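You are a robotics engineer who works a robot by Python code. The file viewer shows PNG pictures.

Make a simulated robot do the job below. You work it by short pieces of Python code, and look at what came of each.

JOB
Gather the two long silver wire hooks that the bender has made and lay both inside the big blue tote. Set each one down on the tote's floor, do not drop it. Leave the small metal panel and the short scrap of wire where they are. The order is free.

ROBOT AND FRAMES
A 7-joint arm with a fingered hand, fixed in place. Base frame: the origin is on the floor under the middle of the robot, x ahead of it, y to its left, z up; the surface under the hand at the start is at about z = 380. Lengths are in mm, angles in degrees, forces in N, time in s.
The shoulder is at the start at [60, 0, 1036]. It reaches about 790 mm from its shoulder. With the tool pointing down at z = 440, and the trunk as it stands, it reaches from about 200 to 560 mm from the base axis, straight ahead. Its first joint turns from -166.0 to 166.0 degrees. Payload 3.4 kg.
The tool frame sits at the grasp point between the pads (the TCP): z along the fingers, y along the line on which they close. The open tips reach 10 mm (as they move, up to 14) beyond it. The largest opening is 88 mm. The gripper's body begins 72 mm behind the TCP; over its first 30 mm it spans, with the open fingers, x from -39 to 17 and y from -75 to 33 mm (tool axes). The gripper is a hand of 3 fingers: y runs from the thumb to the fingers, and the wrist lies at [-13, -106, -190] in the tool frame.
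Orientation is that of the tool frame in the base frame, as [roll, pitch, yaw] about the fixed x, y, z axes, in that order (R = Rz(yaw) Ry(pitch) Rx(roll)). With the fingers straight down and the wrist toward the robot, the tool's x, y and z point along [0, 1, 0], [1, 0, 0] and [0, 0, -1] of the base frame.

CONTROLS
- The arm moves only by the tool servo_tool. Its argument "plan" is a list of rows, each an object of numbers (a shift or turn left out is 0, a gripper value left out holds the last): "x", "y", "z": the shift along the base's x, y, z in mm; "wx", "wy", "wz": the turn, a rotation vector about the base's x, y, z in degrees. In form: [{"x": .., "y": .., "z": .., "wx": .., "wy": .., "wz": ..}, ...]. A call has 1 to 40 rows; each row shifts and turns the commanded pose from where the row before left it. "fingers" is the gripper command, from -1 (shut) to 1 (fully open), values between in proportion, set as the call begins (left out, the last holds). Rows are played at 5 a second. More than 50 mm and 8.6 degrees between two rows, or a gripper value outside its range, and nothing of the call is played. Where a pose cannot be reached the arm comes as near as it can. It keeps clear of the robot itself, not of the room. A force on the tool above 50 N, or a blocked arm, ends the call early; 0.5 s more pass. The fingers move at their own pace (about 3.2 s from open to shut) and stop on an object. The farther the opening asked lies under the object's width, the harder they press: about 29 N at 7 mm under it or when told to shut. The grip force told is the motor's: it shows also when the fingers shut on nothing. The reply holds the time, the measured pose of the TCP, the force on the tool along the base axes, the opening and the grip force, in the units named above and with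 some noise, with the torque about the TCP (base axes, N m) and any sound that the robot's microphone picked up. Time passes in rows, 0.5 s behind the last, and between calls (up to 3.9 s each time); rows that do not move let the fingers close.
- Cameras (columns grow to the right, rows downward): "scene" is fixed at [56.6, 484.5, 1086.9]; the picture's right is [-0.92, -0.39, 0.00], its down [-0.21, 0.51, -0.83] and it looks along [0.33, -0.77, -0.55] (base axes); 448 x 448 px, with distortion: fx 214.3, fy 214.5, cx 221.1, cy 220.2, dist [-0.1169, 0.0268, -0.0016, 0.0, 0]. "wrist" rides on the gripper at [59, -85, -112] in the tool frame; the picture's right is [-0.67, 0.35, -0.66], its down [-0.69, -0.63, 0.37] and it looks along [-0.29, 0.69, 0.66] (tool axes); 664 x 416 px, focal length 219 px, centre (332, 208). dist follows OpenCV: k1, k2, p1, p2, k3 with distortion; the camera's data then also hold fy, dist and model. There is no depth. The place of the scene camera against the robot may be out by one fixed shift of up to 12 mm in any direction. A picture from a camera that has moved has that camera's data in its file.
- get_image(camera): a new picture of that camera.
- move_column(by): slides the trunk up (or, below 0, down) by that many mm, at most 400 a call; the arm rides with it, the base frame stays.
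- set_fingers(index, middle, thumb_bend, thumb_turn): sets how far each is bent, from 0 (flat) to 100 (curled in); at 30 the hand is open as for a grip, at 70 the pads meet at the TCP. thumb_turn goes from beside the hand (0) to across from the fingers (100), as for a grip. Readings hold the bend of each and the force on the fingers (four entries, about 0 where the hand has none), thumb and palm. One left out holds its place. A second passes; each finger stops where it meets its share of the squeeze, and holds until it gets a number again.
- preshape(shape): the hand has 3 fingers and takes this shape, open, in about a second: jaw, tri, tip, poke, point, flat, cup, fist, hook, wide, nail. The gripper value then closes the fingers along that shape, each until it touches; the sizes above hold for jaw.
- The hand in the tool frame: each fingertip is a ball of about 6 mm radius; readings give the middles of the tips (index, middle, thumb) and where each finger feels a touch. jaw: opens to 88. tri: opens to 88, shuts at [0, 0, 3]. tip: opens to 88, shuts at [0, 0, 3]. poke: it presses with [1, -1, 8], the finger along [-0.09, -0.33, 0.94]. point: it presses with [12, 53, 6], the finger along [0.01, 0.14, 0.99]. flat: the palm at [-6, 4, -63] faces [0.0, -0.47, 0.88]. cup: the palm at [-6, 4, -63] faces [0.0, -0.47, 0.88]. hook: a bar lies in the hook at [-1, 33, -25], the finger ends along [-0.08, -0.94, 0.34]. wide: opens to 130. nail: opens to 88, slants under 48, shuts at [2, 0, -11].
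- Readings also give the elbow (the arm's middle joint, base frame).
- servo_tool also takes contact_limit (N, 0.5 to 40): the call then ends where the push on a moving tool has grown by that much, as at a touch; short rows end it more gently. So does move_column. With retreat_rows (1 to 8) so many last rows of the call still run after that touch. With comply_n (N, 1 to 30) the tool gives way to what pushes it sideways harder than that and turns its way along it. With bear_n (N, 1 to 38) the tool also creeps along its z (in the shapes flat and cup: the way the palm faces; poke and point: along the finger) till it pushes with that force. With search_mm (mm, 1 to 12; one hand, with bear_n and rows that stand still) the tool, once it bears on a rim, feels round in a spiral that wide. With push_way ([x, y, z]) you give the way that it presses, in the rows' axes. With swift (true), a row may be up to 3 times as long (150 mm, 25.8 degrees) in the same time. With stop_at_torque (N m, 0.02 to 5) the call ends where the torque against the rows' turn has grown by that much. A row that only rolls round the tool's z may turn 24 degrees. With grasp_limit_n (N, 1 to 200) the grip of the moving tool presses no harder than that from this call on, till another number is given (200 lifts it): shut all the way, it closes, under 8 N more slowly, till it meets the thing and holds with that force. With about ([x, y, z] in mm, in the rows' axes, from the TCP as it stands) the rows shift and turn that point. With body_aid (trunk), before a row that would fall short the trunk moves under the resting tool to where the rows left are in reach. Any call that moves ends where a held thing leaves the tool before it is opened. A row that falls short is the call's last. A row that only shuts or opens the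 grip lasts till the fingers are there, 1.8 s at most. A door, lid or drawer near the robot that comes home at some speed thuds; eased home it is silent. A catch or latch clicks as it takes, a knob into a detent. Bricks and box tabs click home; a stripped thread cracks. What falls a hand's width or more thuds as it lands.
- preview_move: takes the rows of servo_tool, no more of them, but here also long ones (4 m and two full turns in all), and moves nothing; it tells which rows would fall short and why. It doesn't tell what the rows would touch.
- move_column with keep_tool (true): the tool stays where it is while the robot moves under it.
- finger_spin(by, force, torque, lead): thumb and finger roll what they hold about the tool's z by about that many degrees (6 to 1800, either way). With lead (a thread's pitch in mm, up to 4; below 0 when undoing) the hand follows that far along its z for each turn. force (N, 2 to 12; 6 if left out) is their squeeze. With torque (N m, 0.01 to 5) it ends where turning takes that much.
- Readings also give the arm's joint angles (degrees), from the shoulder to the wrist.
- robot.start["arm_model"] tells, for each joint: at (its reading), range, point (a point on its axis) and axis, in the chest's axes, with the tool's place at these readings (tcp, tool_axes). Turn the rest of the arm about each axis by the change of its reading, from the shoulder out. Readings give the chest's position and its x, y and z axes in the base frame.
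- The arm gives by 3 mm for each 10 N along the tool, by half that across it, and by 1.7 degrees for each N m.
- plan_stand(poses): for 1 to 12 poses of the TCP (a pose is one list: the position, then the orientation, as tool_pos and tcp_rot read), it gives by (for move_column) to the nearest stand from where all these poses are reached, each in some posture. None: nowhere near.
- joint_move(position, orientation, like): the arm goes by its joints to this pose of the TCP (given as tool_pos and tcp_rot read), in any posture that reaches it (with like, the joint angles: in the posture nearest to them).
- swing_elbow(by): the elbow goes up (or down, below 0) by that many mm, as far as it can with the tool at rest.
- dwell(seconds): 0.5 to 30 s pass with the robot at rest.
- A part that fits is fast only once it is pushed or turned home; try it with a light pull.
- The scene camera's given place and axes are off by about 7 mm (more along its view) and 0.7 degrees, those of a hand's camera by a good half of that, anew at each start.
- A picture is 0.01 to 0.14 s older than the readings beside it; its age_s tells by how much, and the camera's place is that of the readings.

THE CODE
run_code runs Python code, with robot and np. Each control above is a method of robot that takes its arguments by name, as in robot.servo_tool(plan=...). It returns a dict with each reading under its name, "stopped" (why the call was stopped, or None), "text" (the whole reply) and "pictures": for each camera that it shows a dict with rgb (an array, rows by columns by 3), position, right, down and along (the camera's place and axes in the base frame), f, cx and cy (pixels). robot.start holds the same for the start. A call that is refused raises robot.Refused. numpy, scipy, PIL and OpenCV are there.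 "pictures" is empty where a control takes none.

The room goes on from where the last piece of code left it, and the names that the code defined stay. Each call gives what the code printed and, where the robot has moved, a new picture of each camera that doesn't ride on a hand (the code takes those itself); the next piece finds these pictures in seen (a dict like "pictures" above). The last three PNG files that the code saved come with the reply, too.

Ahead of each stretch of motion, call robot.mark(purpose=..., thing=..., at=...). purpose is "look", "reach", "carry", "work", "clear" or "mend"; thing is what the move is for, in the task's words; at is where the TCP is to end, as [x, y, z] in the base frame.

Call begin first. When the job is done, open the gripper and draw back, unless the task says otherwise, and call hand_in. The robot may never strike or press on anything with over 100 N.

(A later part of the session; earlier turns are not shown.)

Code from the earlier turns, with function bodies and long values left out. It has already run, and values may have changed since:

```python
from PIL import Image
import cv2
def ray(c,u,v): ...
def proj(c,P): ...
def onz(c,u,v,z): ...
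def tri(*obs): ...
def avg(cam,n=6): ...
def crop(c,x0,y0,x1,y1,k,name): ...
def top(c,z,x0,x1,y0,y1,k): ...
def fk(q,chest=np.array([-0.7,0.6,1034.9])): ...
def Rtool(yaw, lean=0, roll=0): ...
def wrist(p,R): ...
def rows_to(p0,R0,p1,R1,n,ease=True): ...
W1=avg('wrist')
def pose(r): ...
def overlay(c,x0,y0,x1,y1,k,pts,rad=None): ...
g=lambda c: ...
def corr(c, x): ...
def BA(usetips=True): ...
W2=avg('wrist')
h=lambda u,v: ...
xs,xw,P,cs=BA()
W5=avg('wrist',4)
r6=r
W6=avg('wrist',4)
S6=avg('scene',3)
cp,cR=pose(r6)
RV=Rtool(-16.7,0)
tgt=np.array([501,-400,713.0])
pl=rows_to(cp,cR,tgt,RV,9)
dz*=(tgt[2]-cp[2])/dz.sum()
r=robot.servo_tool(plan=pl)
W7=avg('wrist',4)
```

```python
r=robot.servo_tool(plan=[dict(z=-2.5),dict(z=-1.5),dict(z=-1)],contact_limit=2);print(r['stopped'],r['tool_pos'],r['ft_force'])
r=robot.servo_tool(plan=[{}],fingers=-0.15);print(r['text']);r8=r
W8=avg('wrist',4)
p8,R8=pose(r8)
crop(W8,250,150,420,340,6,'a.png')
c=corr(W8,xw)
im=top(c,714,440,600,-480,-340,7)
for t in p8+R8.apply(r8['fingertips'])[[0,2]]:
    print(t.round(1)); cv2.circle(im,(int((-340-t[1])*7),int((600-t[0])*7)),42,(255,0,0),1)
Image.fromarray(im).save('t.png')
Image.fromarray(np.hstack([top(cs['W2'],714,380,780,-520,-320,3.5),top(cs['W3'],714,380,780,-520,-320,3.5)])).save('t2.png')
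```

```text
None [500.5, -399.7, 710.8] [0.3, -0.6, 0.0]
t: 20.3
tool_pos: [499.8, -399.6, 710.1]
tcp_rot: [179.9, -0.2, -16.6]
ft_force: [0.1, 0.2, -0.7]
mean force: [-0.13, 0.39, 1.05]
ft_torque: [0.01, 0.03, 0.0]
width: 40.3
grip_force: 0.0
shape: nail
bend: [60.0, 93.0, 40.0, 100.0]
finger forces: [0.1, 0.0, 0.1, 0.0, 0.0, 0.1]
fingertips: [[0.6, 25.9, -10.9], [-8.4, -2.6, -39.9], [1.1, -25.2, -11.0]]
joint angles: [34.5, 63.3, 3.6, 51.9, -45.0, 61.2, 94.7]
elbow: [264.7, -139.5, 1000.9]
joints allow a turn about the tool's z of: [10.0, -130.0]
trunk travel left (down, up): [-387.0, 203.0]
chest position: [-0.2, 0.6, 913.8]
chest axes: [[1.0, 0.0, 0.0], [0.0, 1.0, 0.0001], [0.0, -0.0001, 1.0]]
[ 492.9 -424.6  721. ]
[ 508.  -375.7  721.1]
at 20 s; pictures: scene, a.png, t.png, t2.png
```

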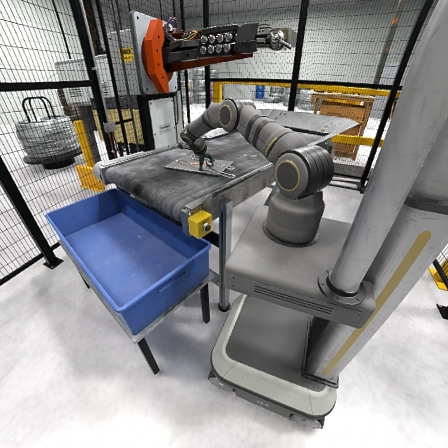

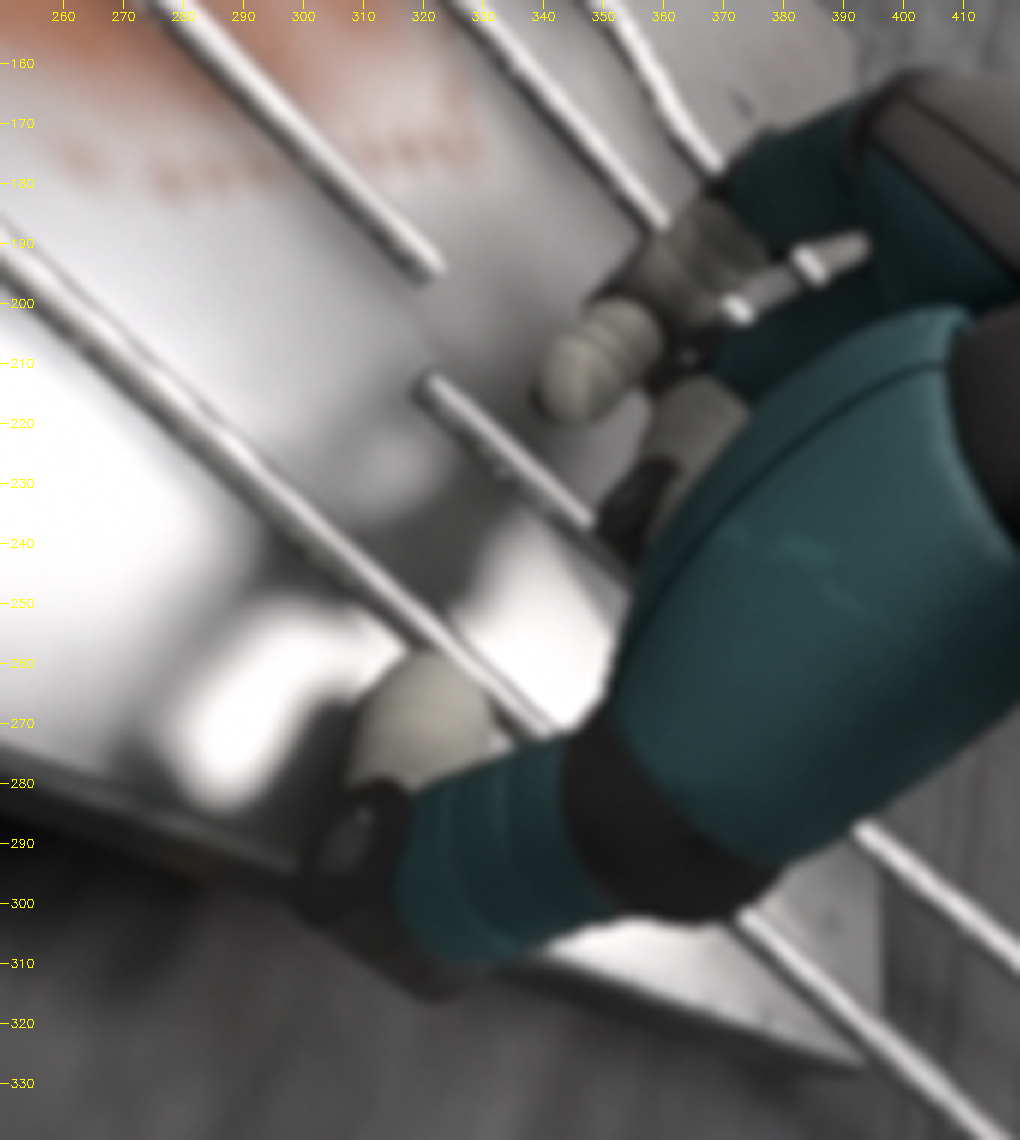

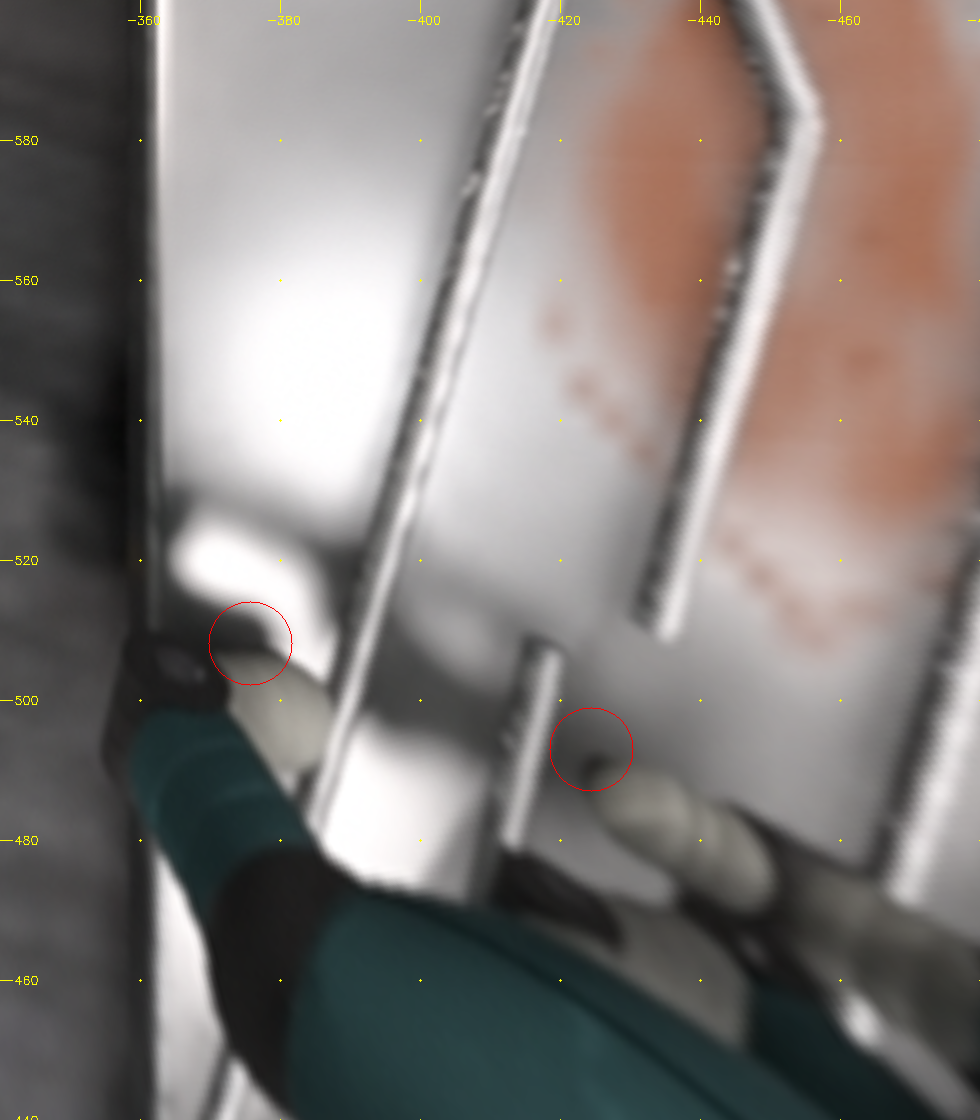

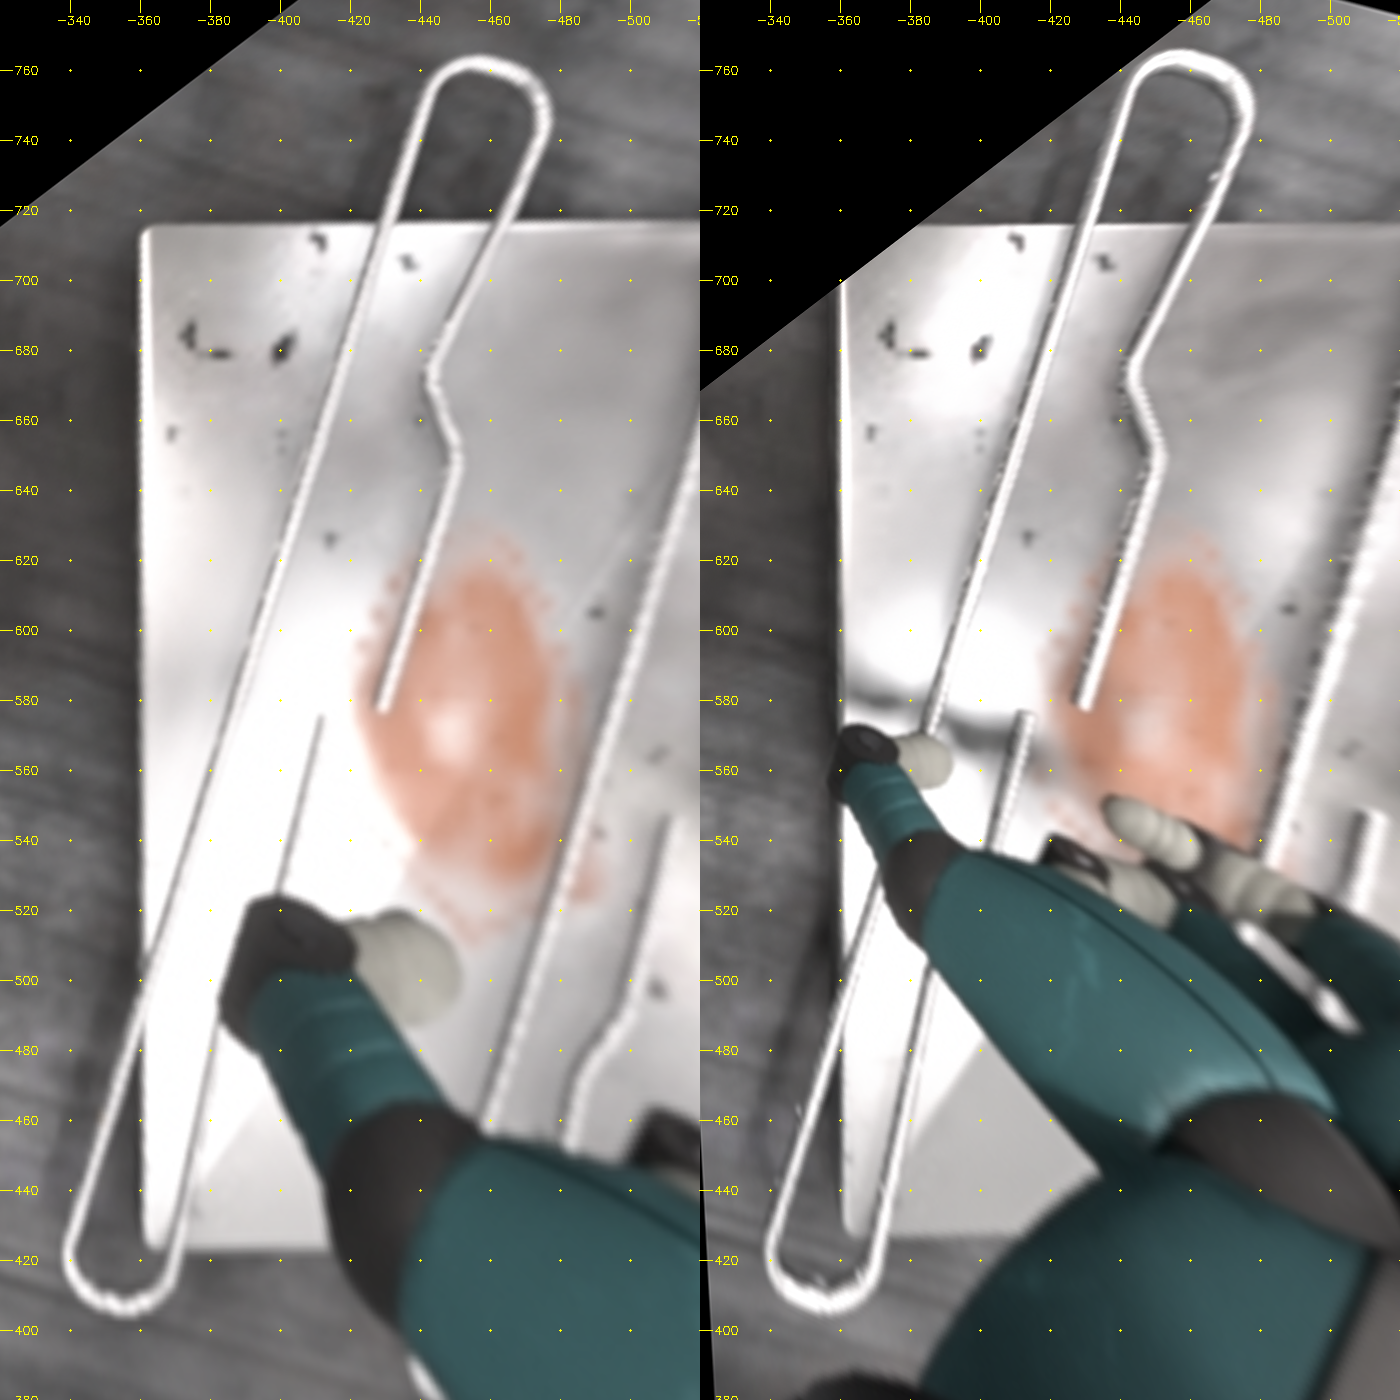

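```python
px=np.array([(325,715),(277,907),(234,978),(172,1275),(160,1297),(135,1308),(105,1306),(80,1290),(68,1262),(72,1235),(431,92),(447,70),(475,62),(505,68),(530,85),(545,115),(540,148),(430,372),(457,460),(382,712)],float)
H1=np.c_[780-px[:,1]/3.5,-320-px[:,0]/3.5]
L=np.linalg.norm(np.diff(H1,axis=0),axis=1);C1=((H1[1:]+H1[:-1])/2*L[:,None]).sum(0)/L.sum()
u=H1[10]-H1[9];u/=np.linalg.norm(u);v=np.array([u[1],-u[0]])
HL=np.c_[(H1-C1)@u,(H1-C1)@v];print(L.sum(),C1,HL.round(1).tolist())
c=corr(W8,xw)
print([R8.inv().apply(onz(c,*q,715.5)-p8).round(1).tolist() for q in ((321.3,195),(320,213),(260,201.5),(315,251))])
tgt=p8+R8.apply([23,5.5,0]);tgt[2]=718.5
RG=Rtool(-11,0)
robot.mark(purpose='mend',thing='first long silver wire hook',at=[float(tgt[0]),float(tgt[1]),710])
pl=[dict(z=6),dict(z=4)]+rows_to(p8+[0,0,10],R8,tgt,RG,4)
r=robot.servo_tool(plan=pl,fingers=0.06);print(r['text']);r9=r
W9=avg('wrist',4);p9,R9=pose(r9)
crop(W9,250,150,420,340,6,'a.png')
c=corr(W9,xw)
im=top(c,715.5,440,600,-480,-340,7)
for t in p9+R9.apply(r9['fingertips'])[[0,2]]:
    print(t.round(1)); cv2.circle(im,(int((-340-t[1])*7),int((600-t[0])*7)),42,(255,0,0),1)
Image.fromarray(im).save('t.png');print(tgt)
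```

```text
783.0974370762972 [ 585.33383025 -406.17559035] [[-7.2, 9.3], [-63.6, 12.6], [-86.7, 7.0], [-172.9, 15.5], [-179.9, 14.1], [-185.1, 8.2], [-187.1, -0.1], [-184.9, -8.3], [-178.3, -14.0], [-170.6, -15.2], [171.7, -15.2], [179.1, -12.7], [183.7, -5.8], [184.6, 2.9], [182.1, 11.2], [175.2, 17.9], [165.8, 19.3], [95.3, 8.5], [73.6, 23.4], [-1.5, 24.5]]
[[20.1, 27.7, -5.3], [13.7, 14.0, -5.3], [48.4, -12.4, -5.3], [3.3, -12.0, -5.4]]
t: 21.9
tool_pos: [520.8, -411.0, 718.0]
tcp_rot: [-179.8, -0.1, -11.3]
ft_force: [0.4, 0.1, 0.3]
ft_torque: [0.02, -0.04, 0.02]
width: 46.5
grip_force: 0.0
shape: nail
bend: [56.0, 93.0, 38.0, 100.0]
finger forces: [0.1, 0.0, 0.0, 0.0, 0.0, 0.0]
fingertips: [[1.3, 28.7, -10.9], [-8.4, -2.6, -39.9], [0.4, -29.7, -10.3]]
joint angles: [35.1, 68.3, 5.0, 41.1, -44.3, 62.5, 86.0]
elbow: [272.1, -142.9, 979.1]
joints allow a turn about the tool's z of: [0.0, -110.0]
trunk travel left (down, up): [-387.0, 203.0]
chest position: [-0.2, 0.6, 913.8]
chest axes: [[1.0, 0.0, -0.0001], [0.0, 1.0, 0.0001], [0.0001, -0.0001, 1.0]]
[ 516.4 -439.4  728.8]
[ 527.  -382.   728.4]
[ 520.26996919 -411.44154898  718.5       ]
at 22 s; pictures: scene, a.png, t.png
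```

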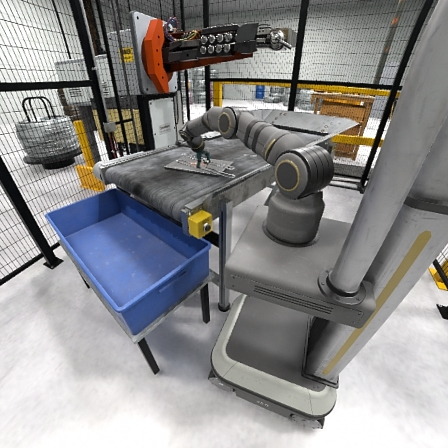

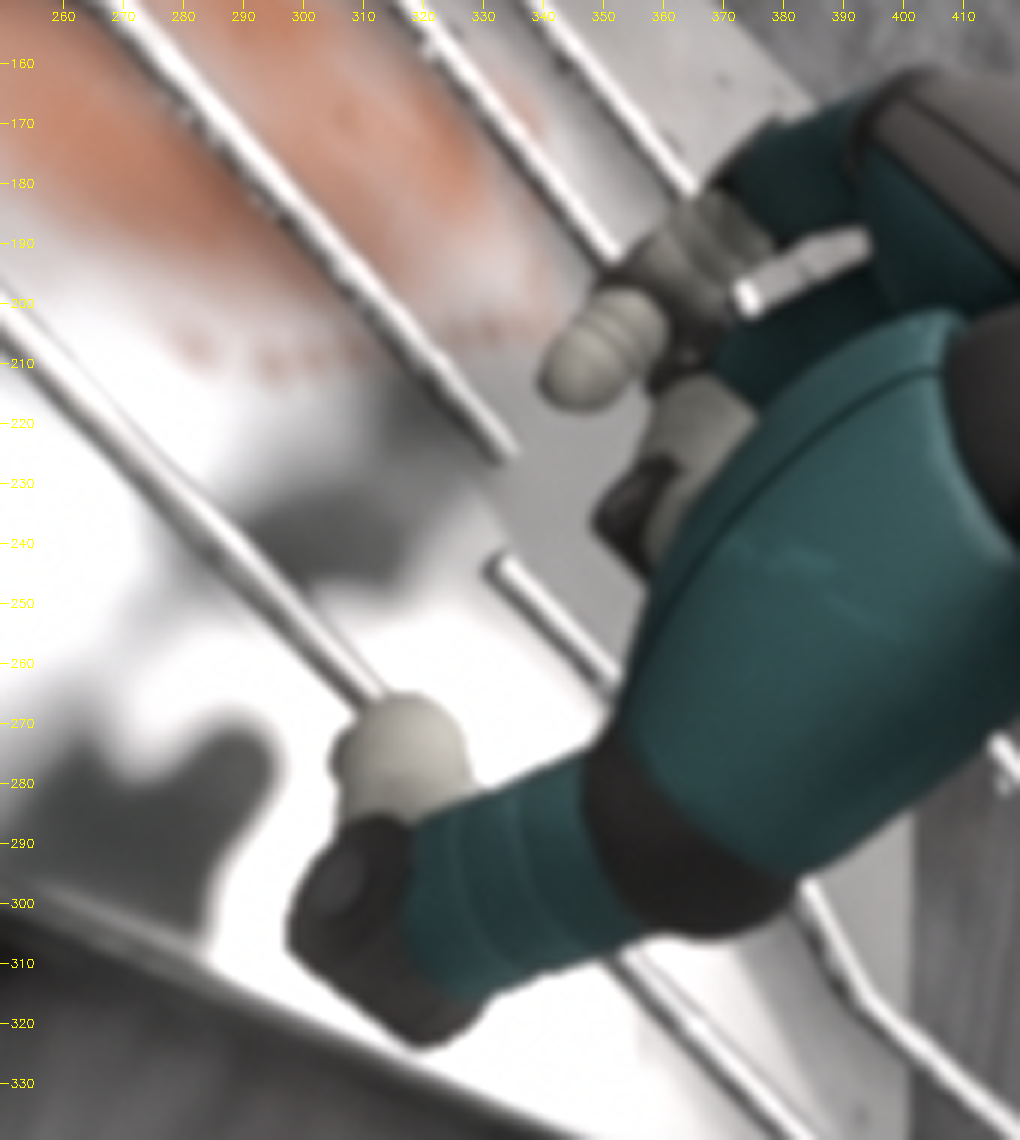

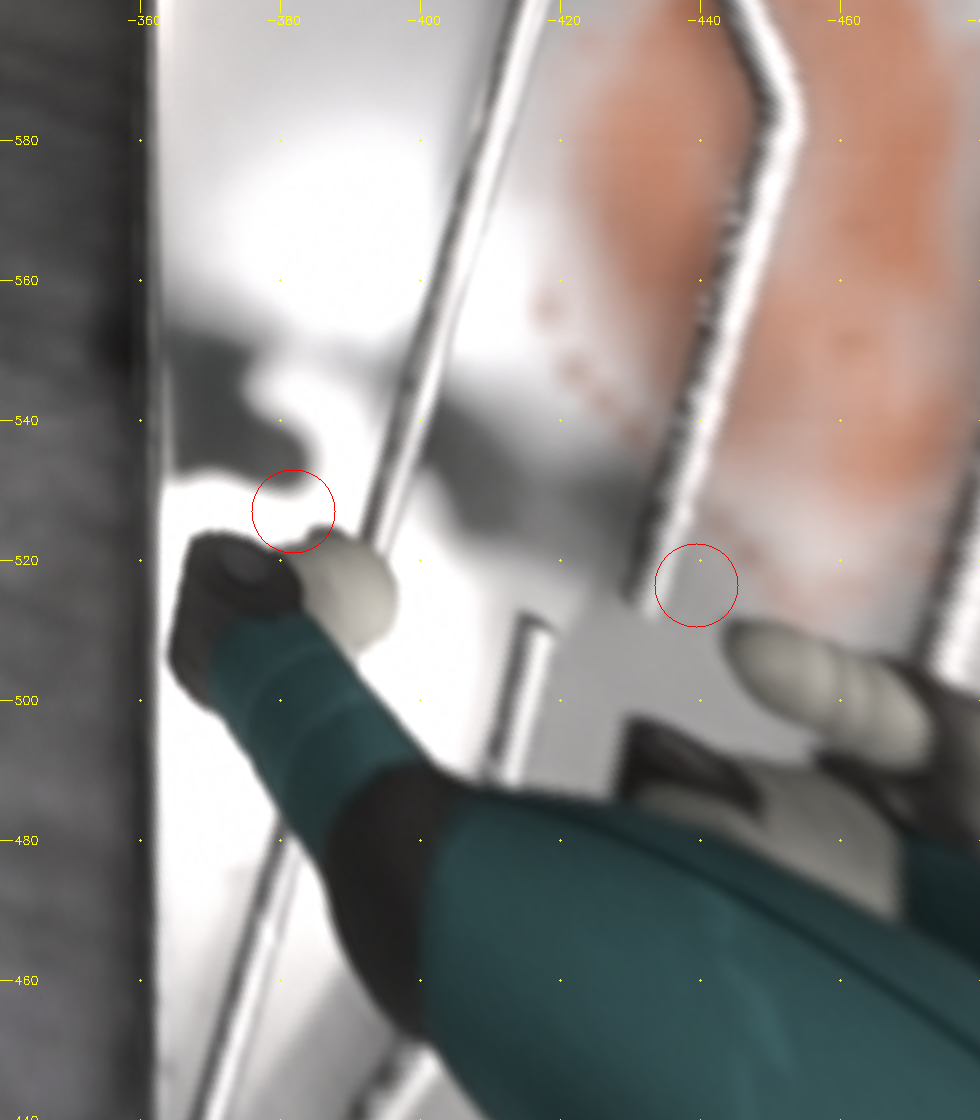

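```python
r=robot.servo_tool(plan=[dict(x=1.9,y=-0.5,z=-2.5),dict(z=-2.5),dict(z=-2),dict(z=-1.5),dict(z=-1)],contact_limit=2.5);print(r['text']);r10=r
W10=avg('wrist',4);p10,R10=pose(r10)
crop(W10,280,180,390,310,8,'a.png')
```

```text
t: 23.6
tool_pos: [520.5, -412.1, 709.1]
tcp_rot: [-179.8, -0.1, -11.4]
ft_force: [0.0, 0.5, 1.6]
ft_torque: [0.05, 0.01, 0.0]
width: 46.3
grip_force: 0.2
shape: nail
bend: [56.0, 93.0, 38.0, 100.0]
finger forces: [0.0, 0.0, 0.0, 0.0, 1.3, 0.0]
fingertips: [[1.3, 28.7, -10.9], [-8.4, -2.6, -39.9], [-0.4, -29.8, -11.7]]
touch: [-, -, [-3.1, -27.7, -4.4]]
joint angles: [34.9, 70.0, 4.9, 39.4, -44.2, 62.5, 85.9]
elbow: [274.9, -142.5, 969.6]
joints allow a turn about the tool's z of: [0.0, -110.0]
trunk travel left (down, up): [-387.0, 203.0]
chest position: [-0.2, 0.7, 913.8]
chest axes: [[1.0, 0.0, 0.0], [0.0, 1.0, 0.0], [0.0, 0.0, 1.0]]
stopped in row 5: the force on the tool changed by as much as was asked; the commanded pose now lies on the row's line, as far along as the tool got
at 24 s; pictures: scene, a.png
```

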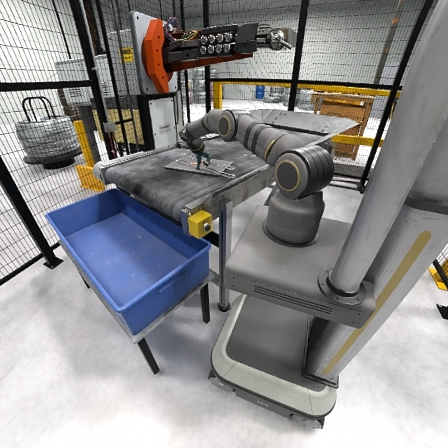

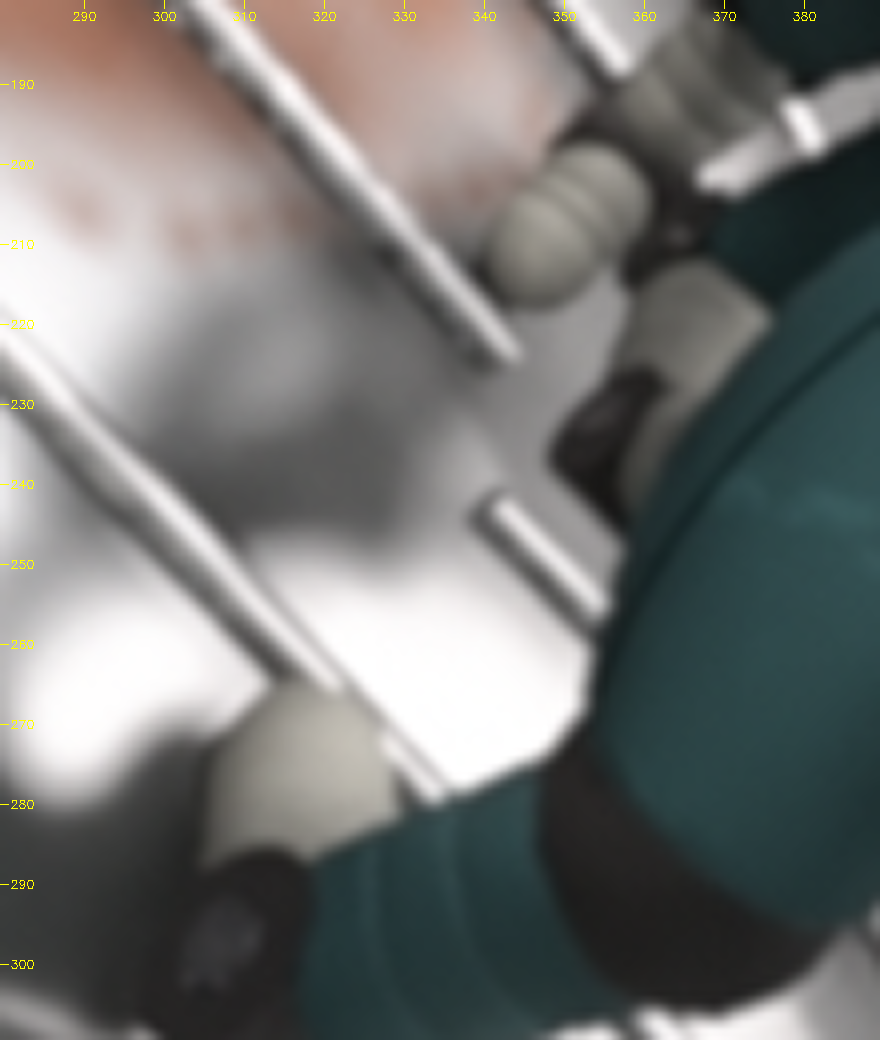

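```python
r=robot.servo_tool(plan=[{}]*3,fingers=-1,grasp_limit_n=6,bear_n=3,push_way=[0,0,-1]);print(r['text']);r11=r
W11=avg('wrist',3);crop(W11,280,180,390,310,8,'a.png')
if 36<r['width']<45 and r['finger forces'][0]>3:
    robot.mark(purpose='carry',thing='first long silver wire hook',at=[590,-10,385])
    r=robot.servo_tool(plan=[{},dict(z=4),dict(z=7),dict(z=8),dict(z=6)],fingers=-1,grasp_limit_n=17);print(r['text']);r12=r
    W12=avg('wrist',3);crop(W12,280,180,390,310,8,'b.png')
    Image.fromarray(np.vstack([W11['rgb'],W12['rgb']])).resize((1162,1456),Image.LANCZOS).save('w.png')
```

```text
t: 25.0
tool_pos: [520.3, -411.9, 708.7]
tcp_rot: [180.0, -0.2, -11.4]
ft_force: [0.0, 1.0, 3.4]
mean force: [-0.42, 1.35, 2.86]
ft_torque: [0.01, 0.0, 0.0]
width: 40.7
grip_force: 4.8
shape: nail
bend: [60.0, 98.0, 39.0, 100.0]
finger forces: [4.8, 0.0, 0.0, 0.1, 5.5, 0.0]
fingertips: [[1.2, 25.4, -10.6], [-7.8, -2.9, -47.5], [-0.1, -26.6, -11.7]]
touch: [[1.1, 23.5, -9.2], -, [-1.3, -22.6, -8.0]]
joint angles: [34.8, 70.0, 4.7, 39.7, -44.2, 62.3, 86.2]
elbow: [274.9, -142.5, 969.6]
joints allow a turn about the tool's z of: [0.0, -110.0]
trunk travel left (down, up): [-387.0, 203.0]
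chest position: [-0.4, 0.8, 913.8]
chest axes: [[1.0, 0.0, 0.0002], [0.0, 1.0, -0.0001], [-0.0002, 0.0001, 1.0]]
t: 26.6
tool_pos: [520.9, -412.3, 733.8]
tcp_rot: [-179.9, -0.1, -11.4]
ft_force: [-0.2, 0.8, -1.4]
ft_torque: [-0.01, -0.02, 0.03]
width: 39.6
grip_force: 12.4
shape: nail
bend: [61.0, 98.0, 39.0, 100.0]
finger forces: [8.0, 0.1, 0.1, 0.0, 7.8, 0.1]
fingertips: [[1.4, 25.0, -11.8], [-8.2, -3.0, -46.1], [-0.1, -26.6, -11.7]]
touch: [[-3.2, 22.0, -5.2], -, [-3.5, -22.9, -4.2]]
joint angles: [34.9, 67.1, 4.9, 40.4, -43.5, 63.9, 84.7]
elbow: [268.1, -142.6, 984.3]
joints allow a turn about the tool's z of: [0.0, -110.0]
trunk travel left (down, up): [-387.0, 203.0]
chest position: [-0.1, 0.5, 913.8]
chest axes: [[1.0, 0.0, -0.0001], [0.0, 1.0, 0.0002], [0.0001, -0.0002, 1.0]]
at 27 s; pictures: scene, a.png, b.png, w.png
```

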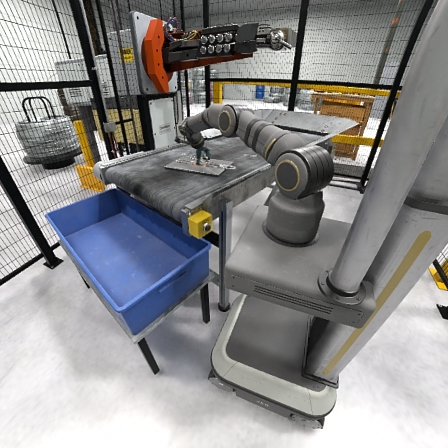

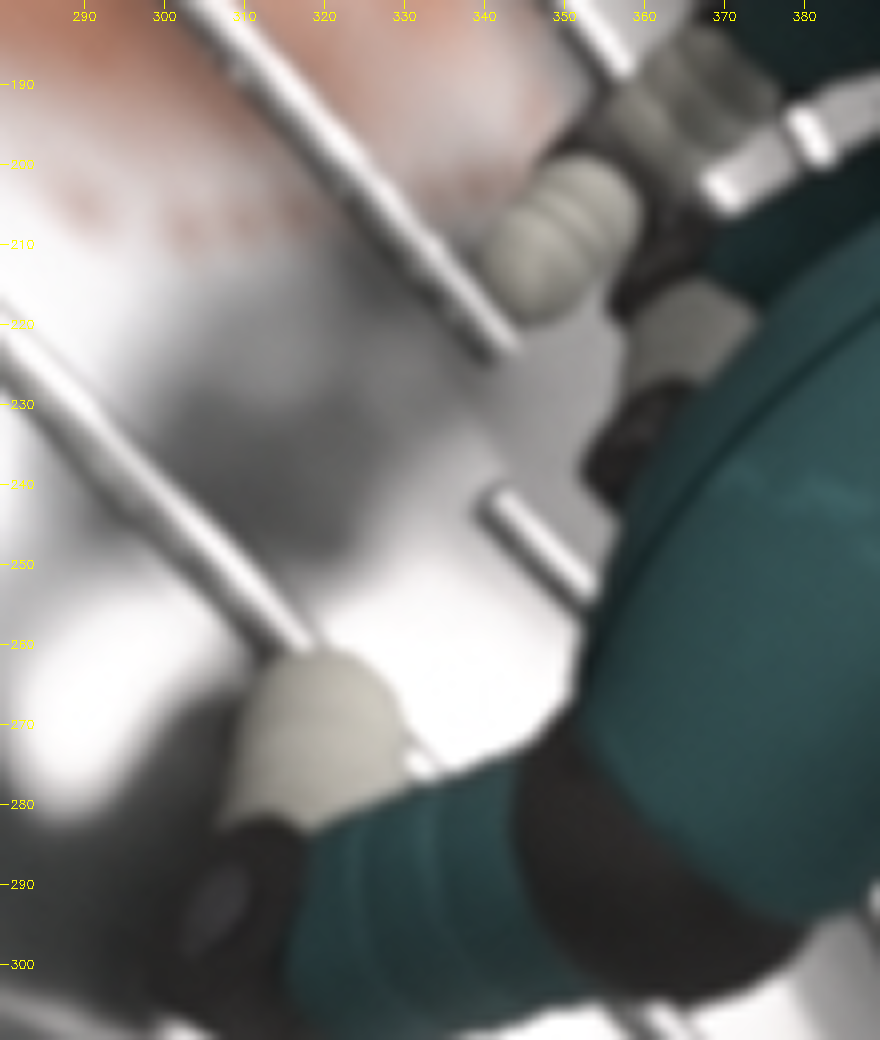

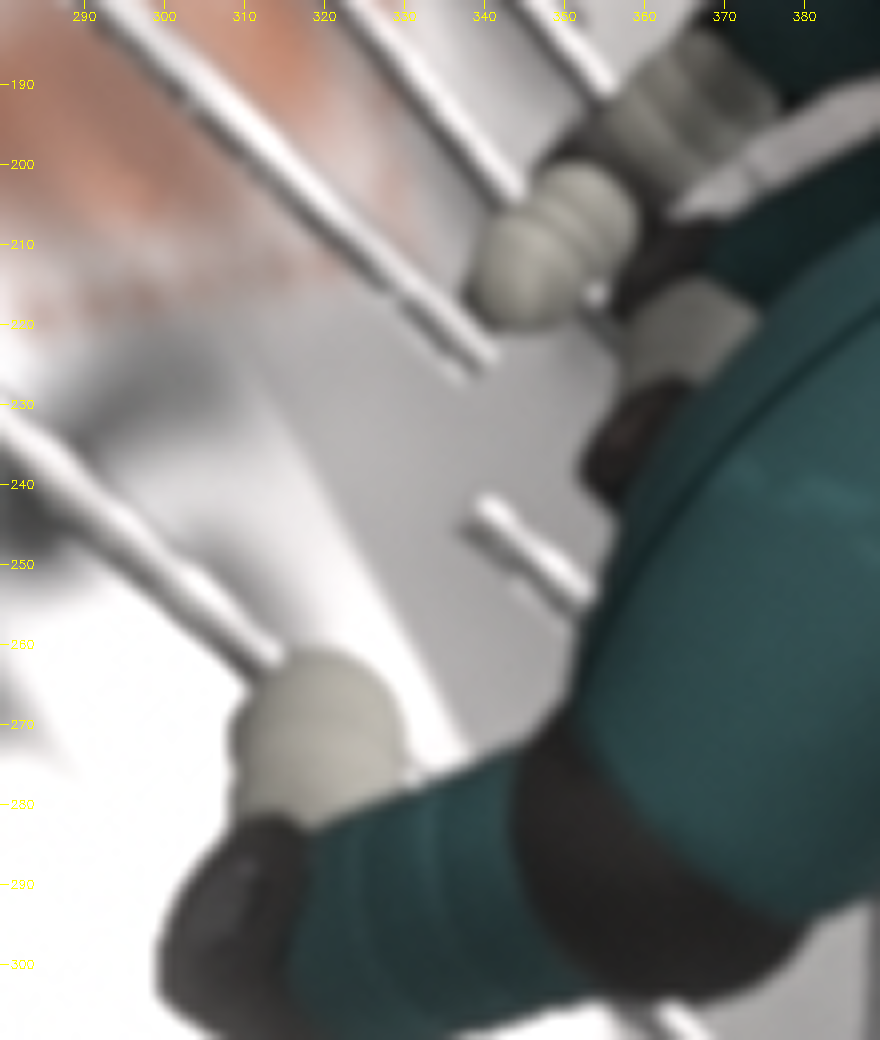

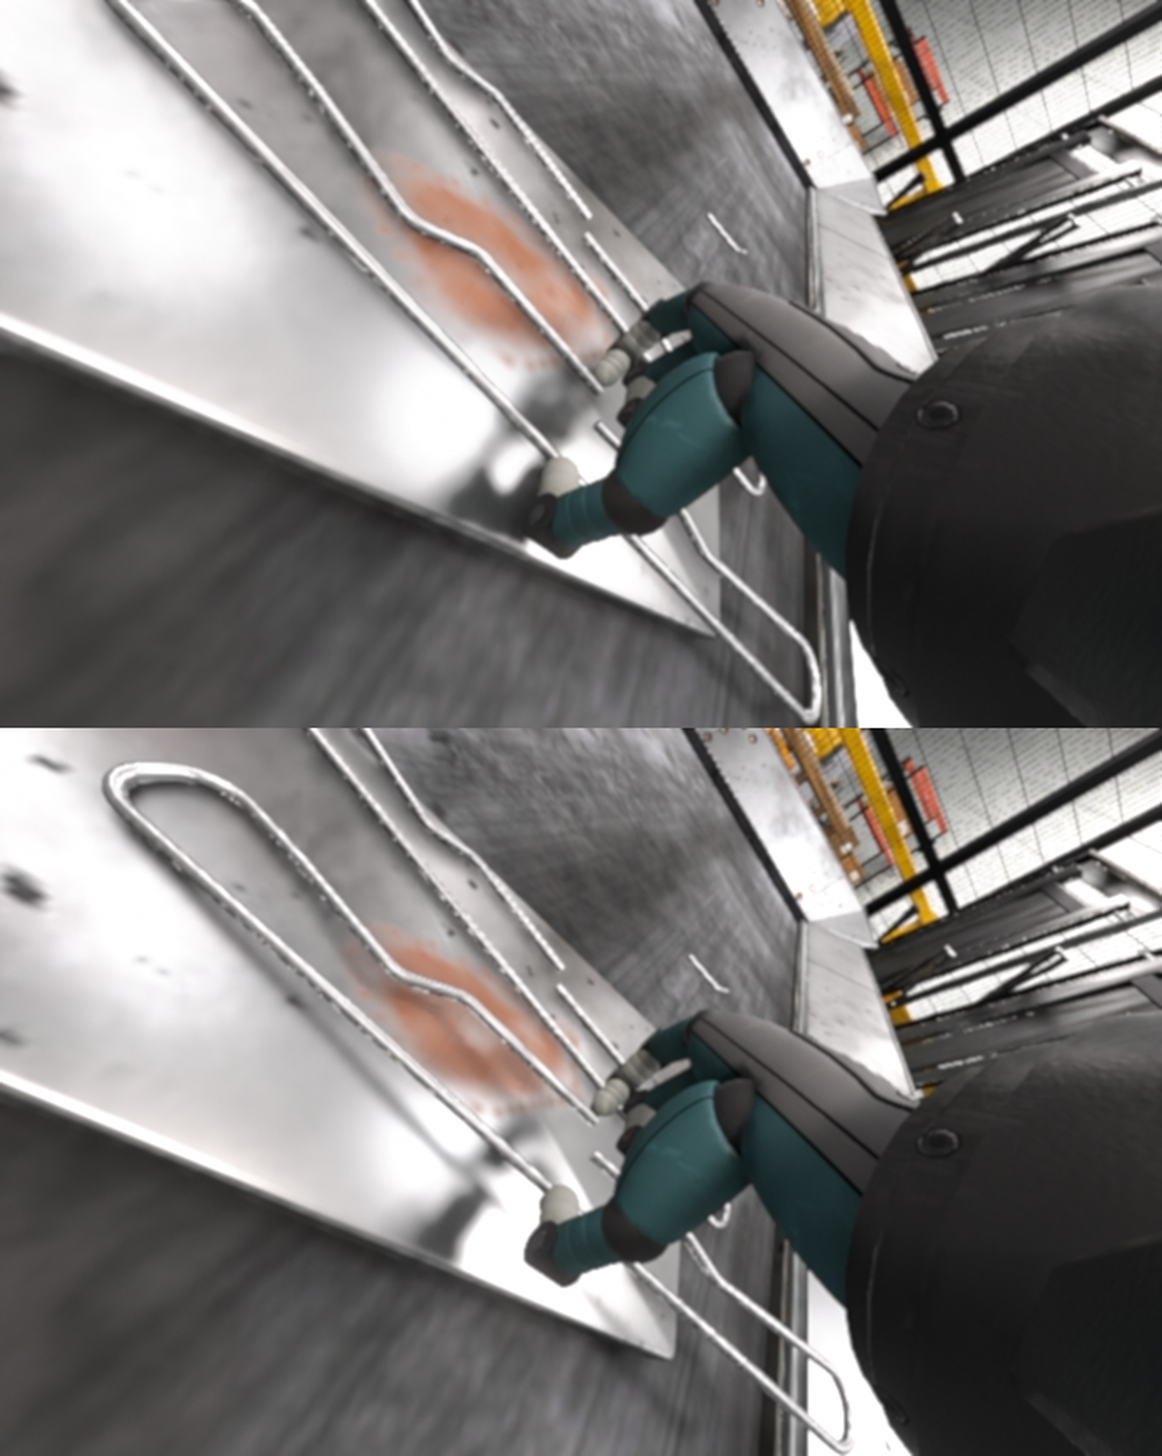

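```python
S12=avg('scene',4)
crop(S12,150,100,370,250,6,'a.png')
p12,R12=pose(r12)
c12=corr(W12,xw)
Image.fromarray(np.hstack([top(cs['W1'],705,150,480,-560,-180,1.6),top(cs['W2'],705,150,480,-560,-180,1.6),top(c12,705,150,480,-560,-180,1.6)])).save('t.png')
Image.fromarray(np.hstack([cv2.resize(W['rgb'][270:416,370:510],None,fx=5,fy=5,interpolation=cv2.INTER_CUBIC) for W in (W2,W12)])).save('b.png')
```

```text
at 27 s; pictures: a.png, t.png, b.png
```

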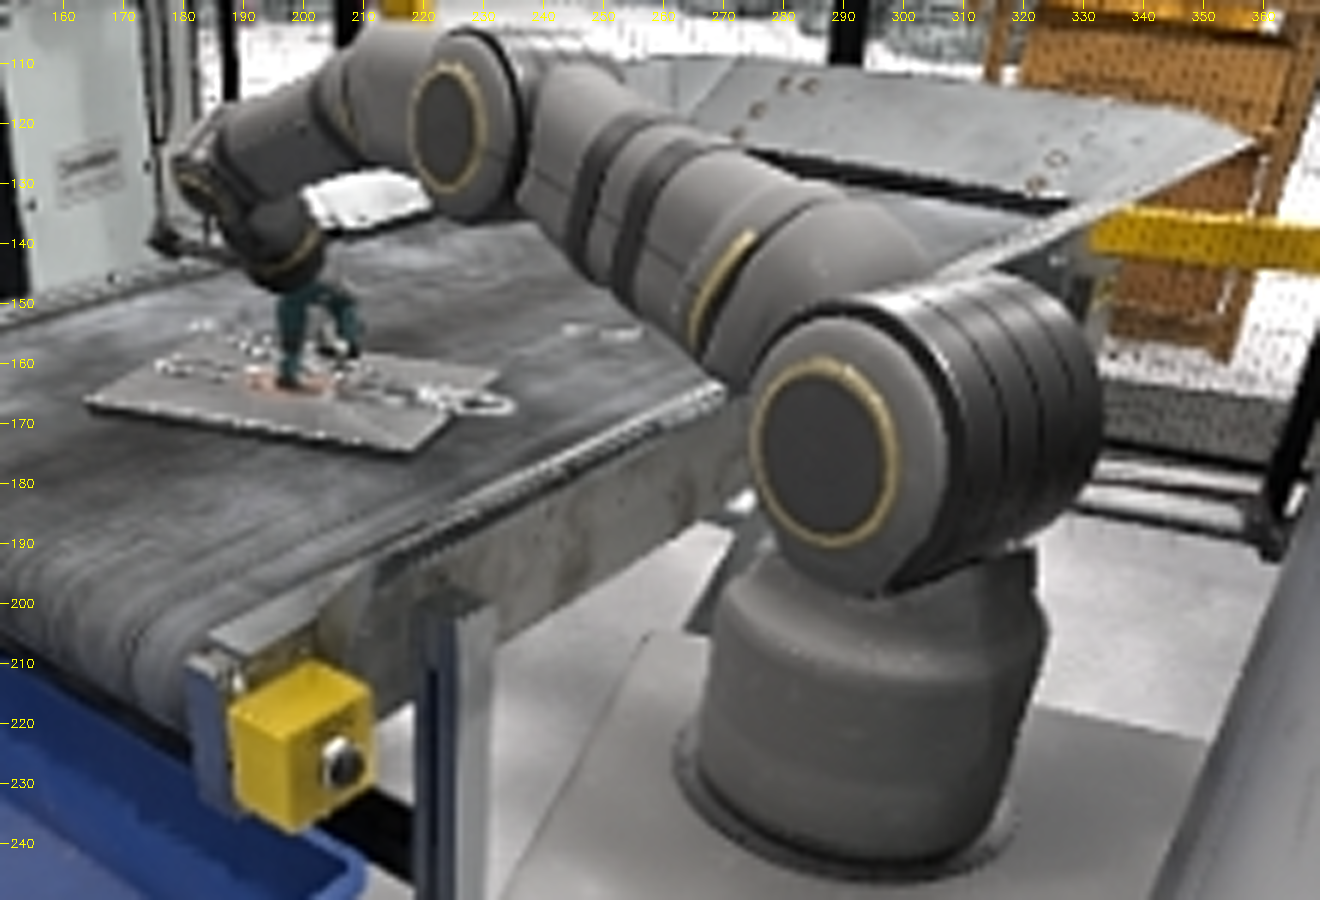

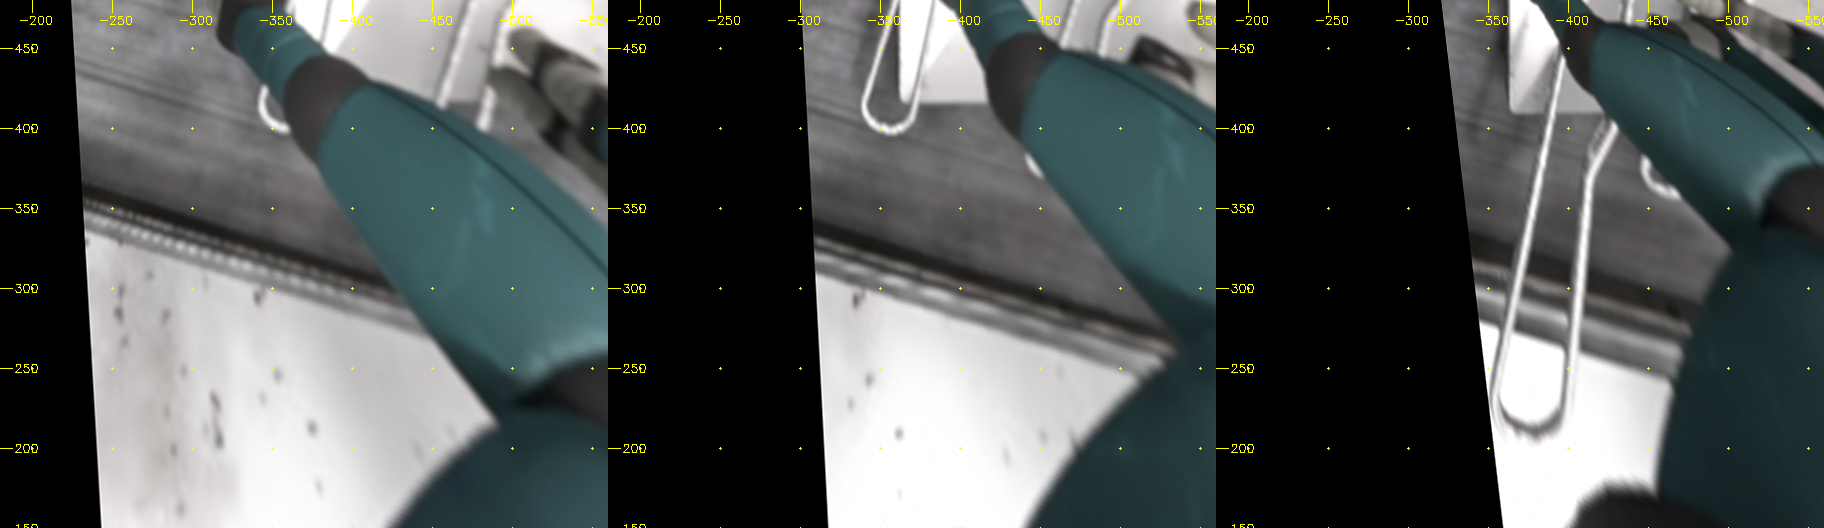

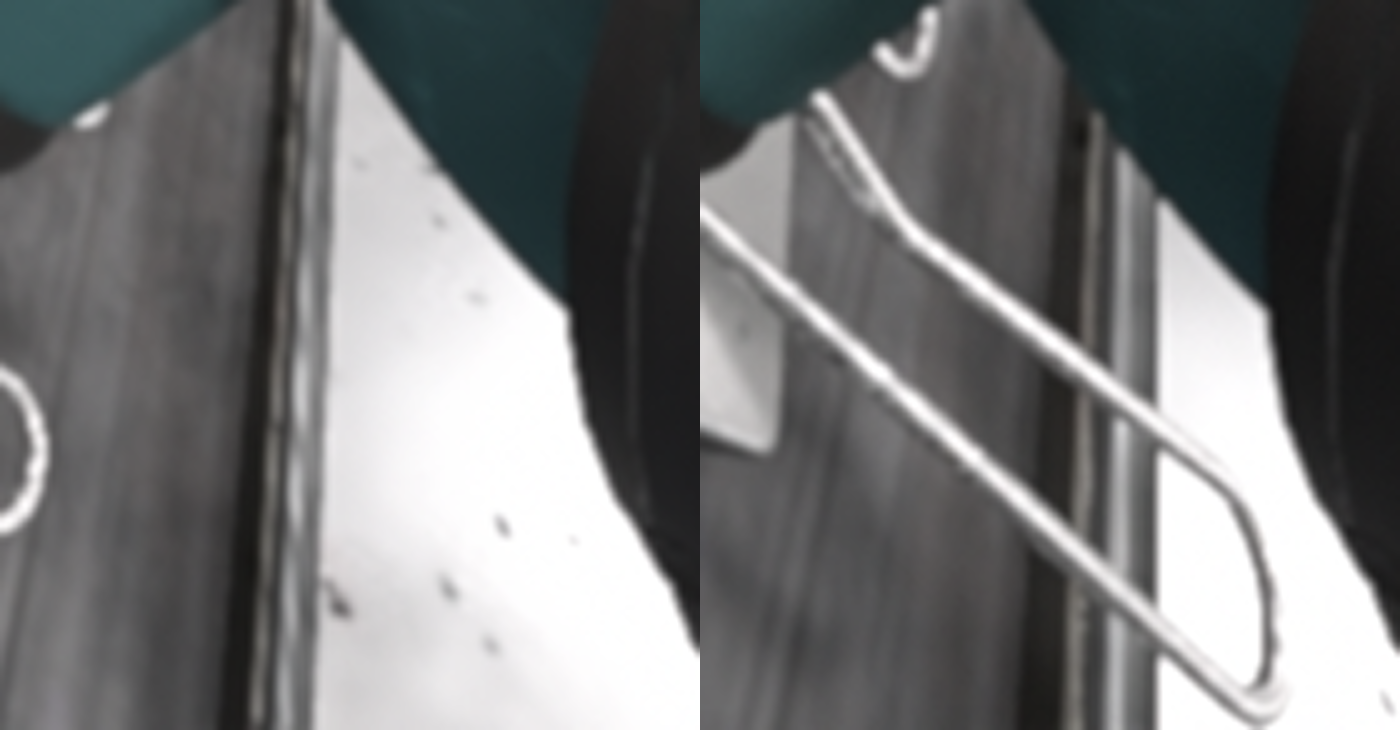

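```python
crop(W1,385,290,480,410,9,'a.png');crop(W2,405,295,500,415,9,'b.png')
A=Image.open('a.png');B=Image.open('b.png');Image.fromarray(np.hstack([np.array(A),np.array(B)])).save('c.png')
def darkmin(c,u,v,r=2):
    g_=cv2.GaussianBlur(cv2.resize(g(c),None,fx=8,fy=8,interpolation=cv2.INTER_CUBIC),(0,0),5)
    U,V=int((u+.5)*8),int((v+.5)*8);w_=g_[V-8*r:V+8*r,U-8*r:U+8*r];j,i=np.unravel_index(w_.argmin(),w_.shape)
    return ((U-8*r+i+.5)/8-.5,(V-8*r+j+.5)/8-.5)
for a,b in (((294,-342),(293,-336)),((246,-353),(243,-343)),((232,-344),(228,-332)),((213,-375),(209,-362))):
    ua=darkmin(W1,*proj(cs['W1'],[*a,705]));ub=darkmin(W2,*proj(cs['W2'],[*b,705]))
    print(ua,ub,tri((cs['W1'],*ua),(cs['W2'],*ub)))
# belt height by texture match
for z in range(692,714,2):
    o=[]
    for box in ((640,740,-640,-585),):
        a=cv2.cvtColor(top(cs['W2'],z,*box,1.4),cv2.COLOR_RGB2GRAY).astype(np.float32)
    X,Y=np.meshgrid(np.arange(630,760.),np.arange(-700,-590.));Q=np.stack([X,Y,X*0+z],-1)
    for k in ('W2','W3'):
        uv=proj(cs[k],Q).astype(np.float32);a=cv2.remap(g(cs[k]),uv[...,0],uv[...,1],cv2.INTER_LINEAR,borderMode=cv2.BORDER_REPLICATE);o.append((a-cv2.GaussianBlur(a,(0,0),8)).ravel())
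    print(z,round(np.corrcoef(*o)[0,1],3),end='; ')
def line3(c1,l1,c2,l2,ys):
    ns=[];ds=[]
    for c,l in ((c1,l1),(c2,l2)):
        o,d1=ray(c,*l[0]);_,d2=ray(c,*l[1]);n=np.cross(d1,d2);ns.append(n);ds.append(n@o)
    return [np.linalg.solve(np.array(ns+[[0,1,0]]),ds+[y]).round(1).tolist() for y in ys]
f=lambda u,v:(370+u/5-.5,270+v/5-.5)
print()
print('wing foot',line3(cs['W2'],(f(340,60),f(314,700)),c12,(f(458,220),f(457,700)),(-350,-460)))
print('lip',line3(cs['W2'],(f(306,60),f(276,700)),c12,(f(416,200),f(405,700)),(-350,-460)))
print('belt edge',line3(cs['W2'],(f(273,60),f(219,700)),c12,(f(363,100),f(313,700)),(-350,-460)))
```

```text
(np.float64(407.1875), np.float64(324.3125)) (np.float64(437.4375), np.float64(391.0625)) (array([ 318.5, -334.2,  725.3]), [0.0, 0.0])
(np.float64(426.3125), np.float64(322.9375)) (np.float64(459.3125), np.float64(387.6875)) (array([ 291.2, -341. ,  737.9]), [0.1, 0.1])
(np.float64(432.6875), np.float64(331.0625)) (np.float64(467.6875), np.float64(398.6875)) (array([ 285.7, -331.1,  742.9]), [0.0, 0.0])
(np.float64(436.6875), np.float64(314.0625)) (np.float64(470.0625), np.float64(374.9375)) (array([ 274.3, -356.3,  745.7]), [0.0, 0.0])
692 0.29; 694 0.44; 696 0.548; 698 0.561; 700 0.502; 702 0.413; 704 0.302; 706 0.161; 708 0.059; 710 -0.002; 712 -0.037; 
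wing foot [[320.7, -350.0, 724.6], [284.8, -460.0, 724.1]]
lip [[327.3, -350.0, 718.6], [294.5, -460.0, 718.4]]
belt edge [[326.4, -350.0, 701.0], [293.8, -460.0, 702.6]]
at 27 s; pictures: a.png, b.png, c.png
```

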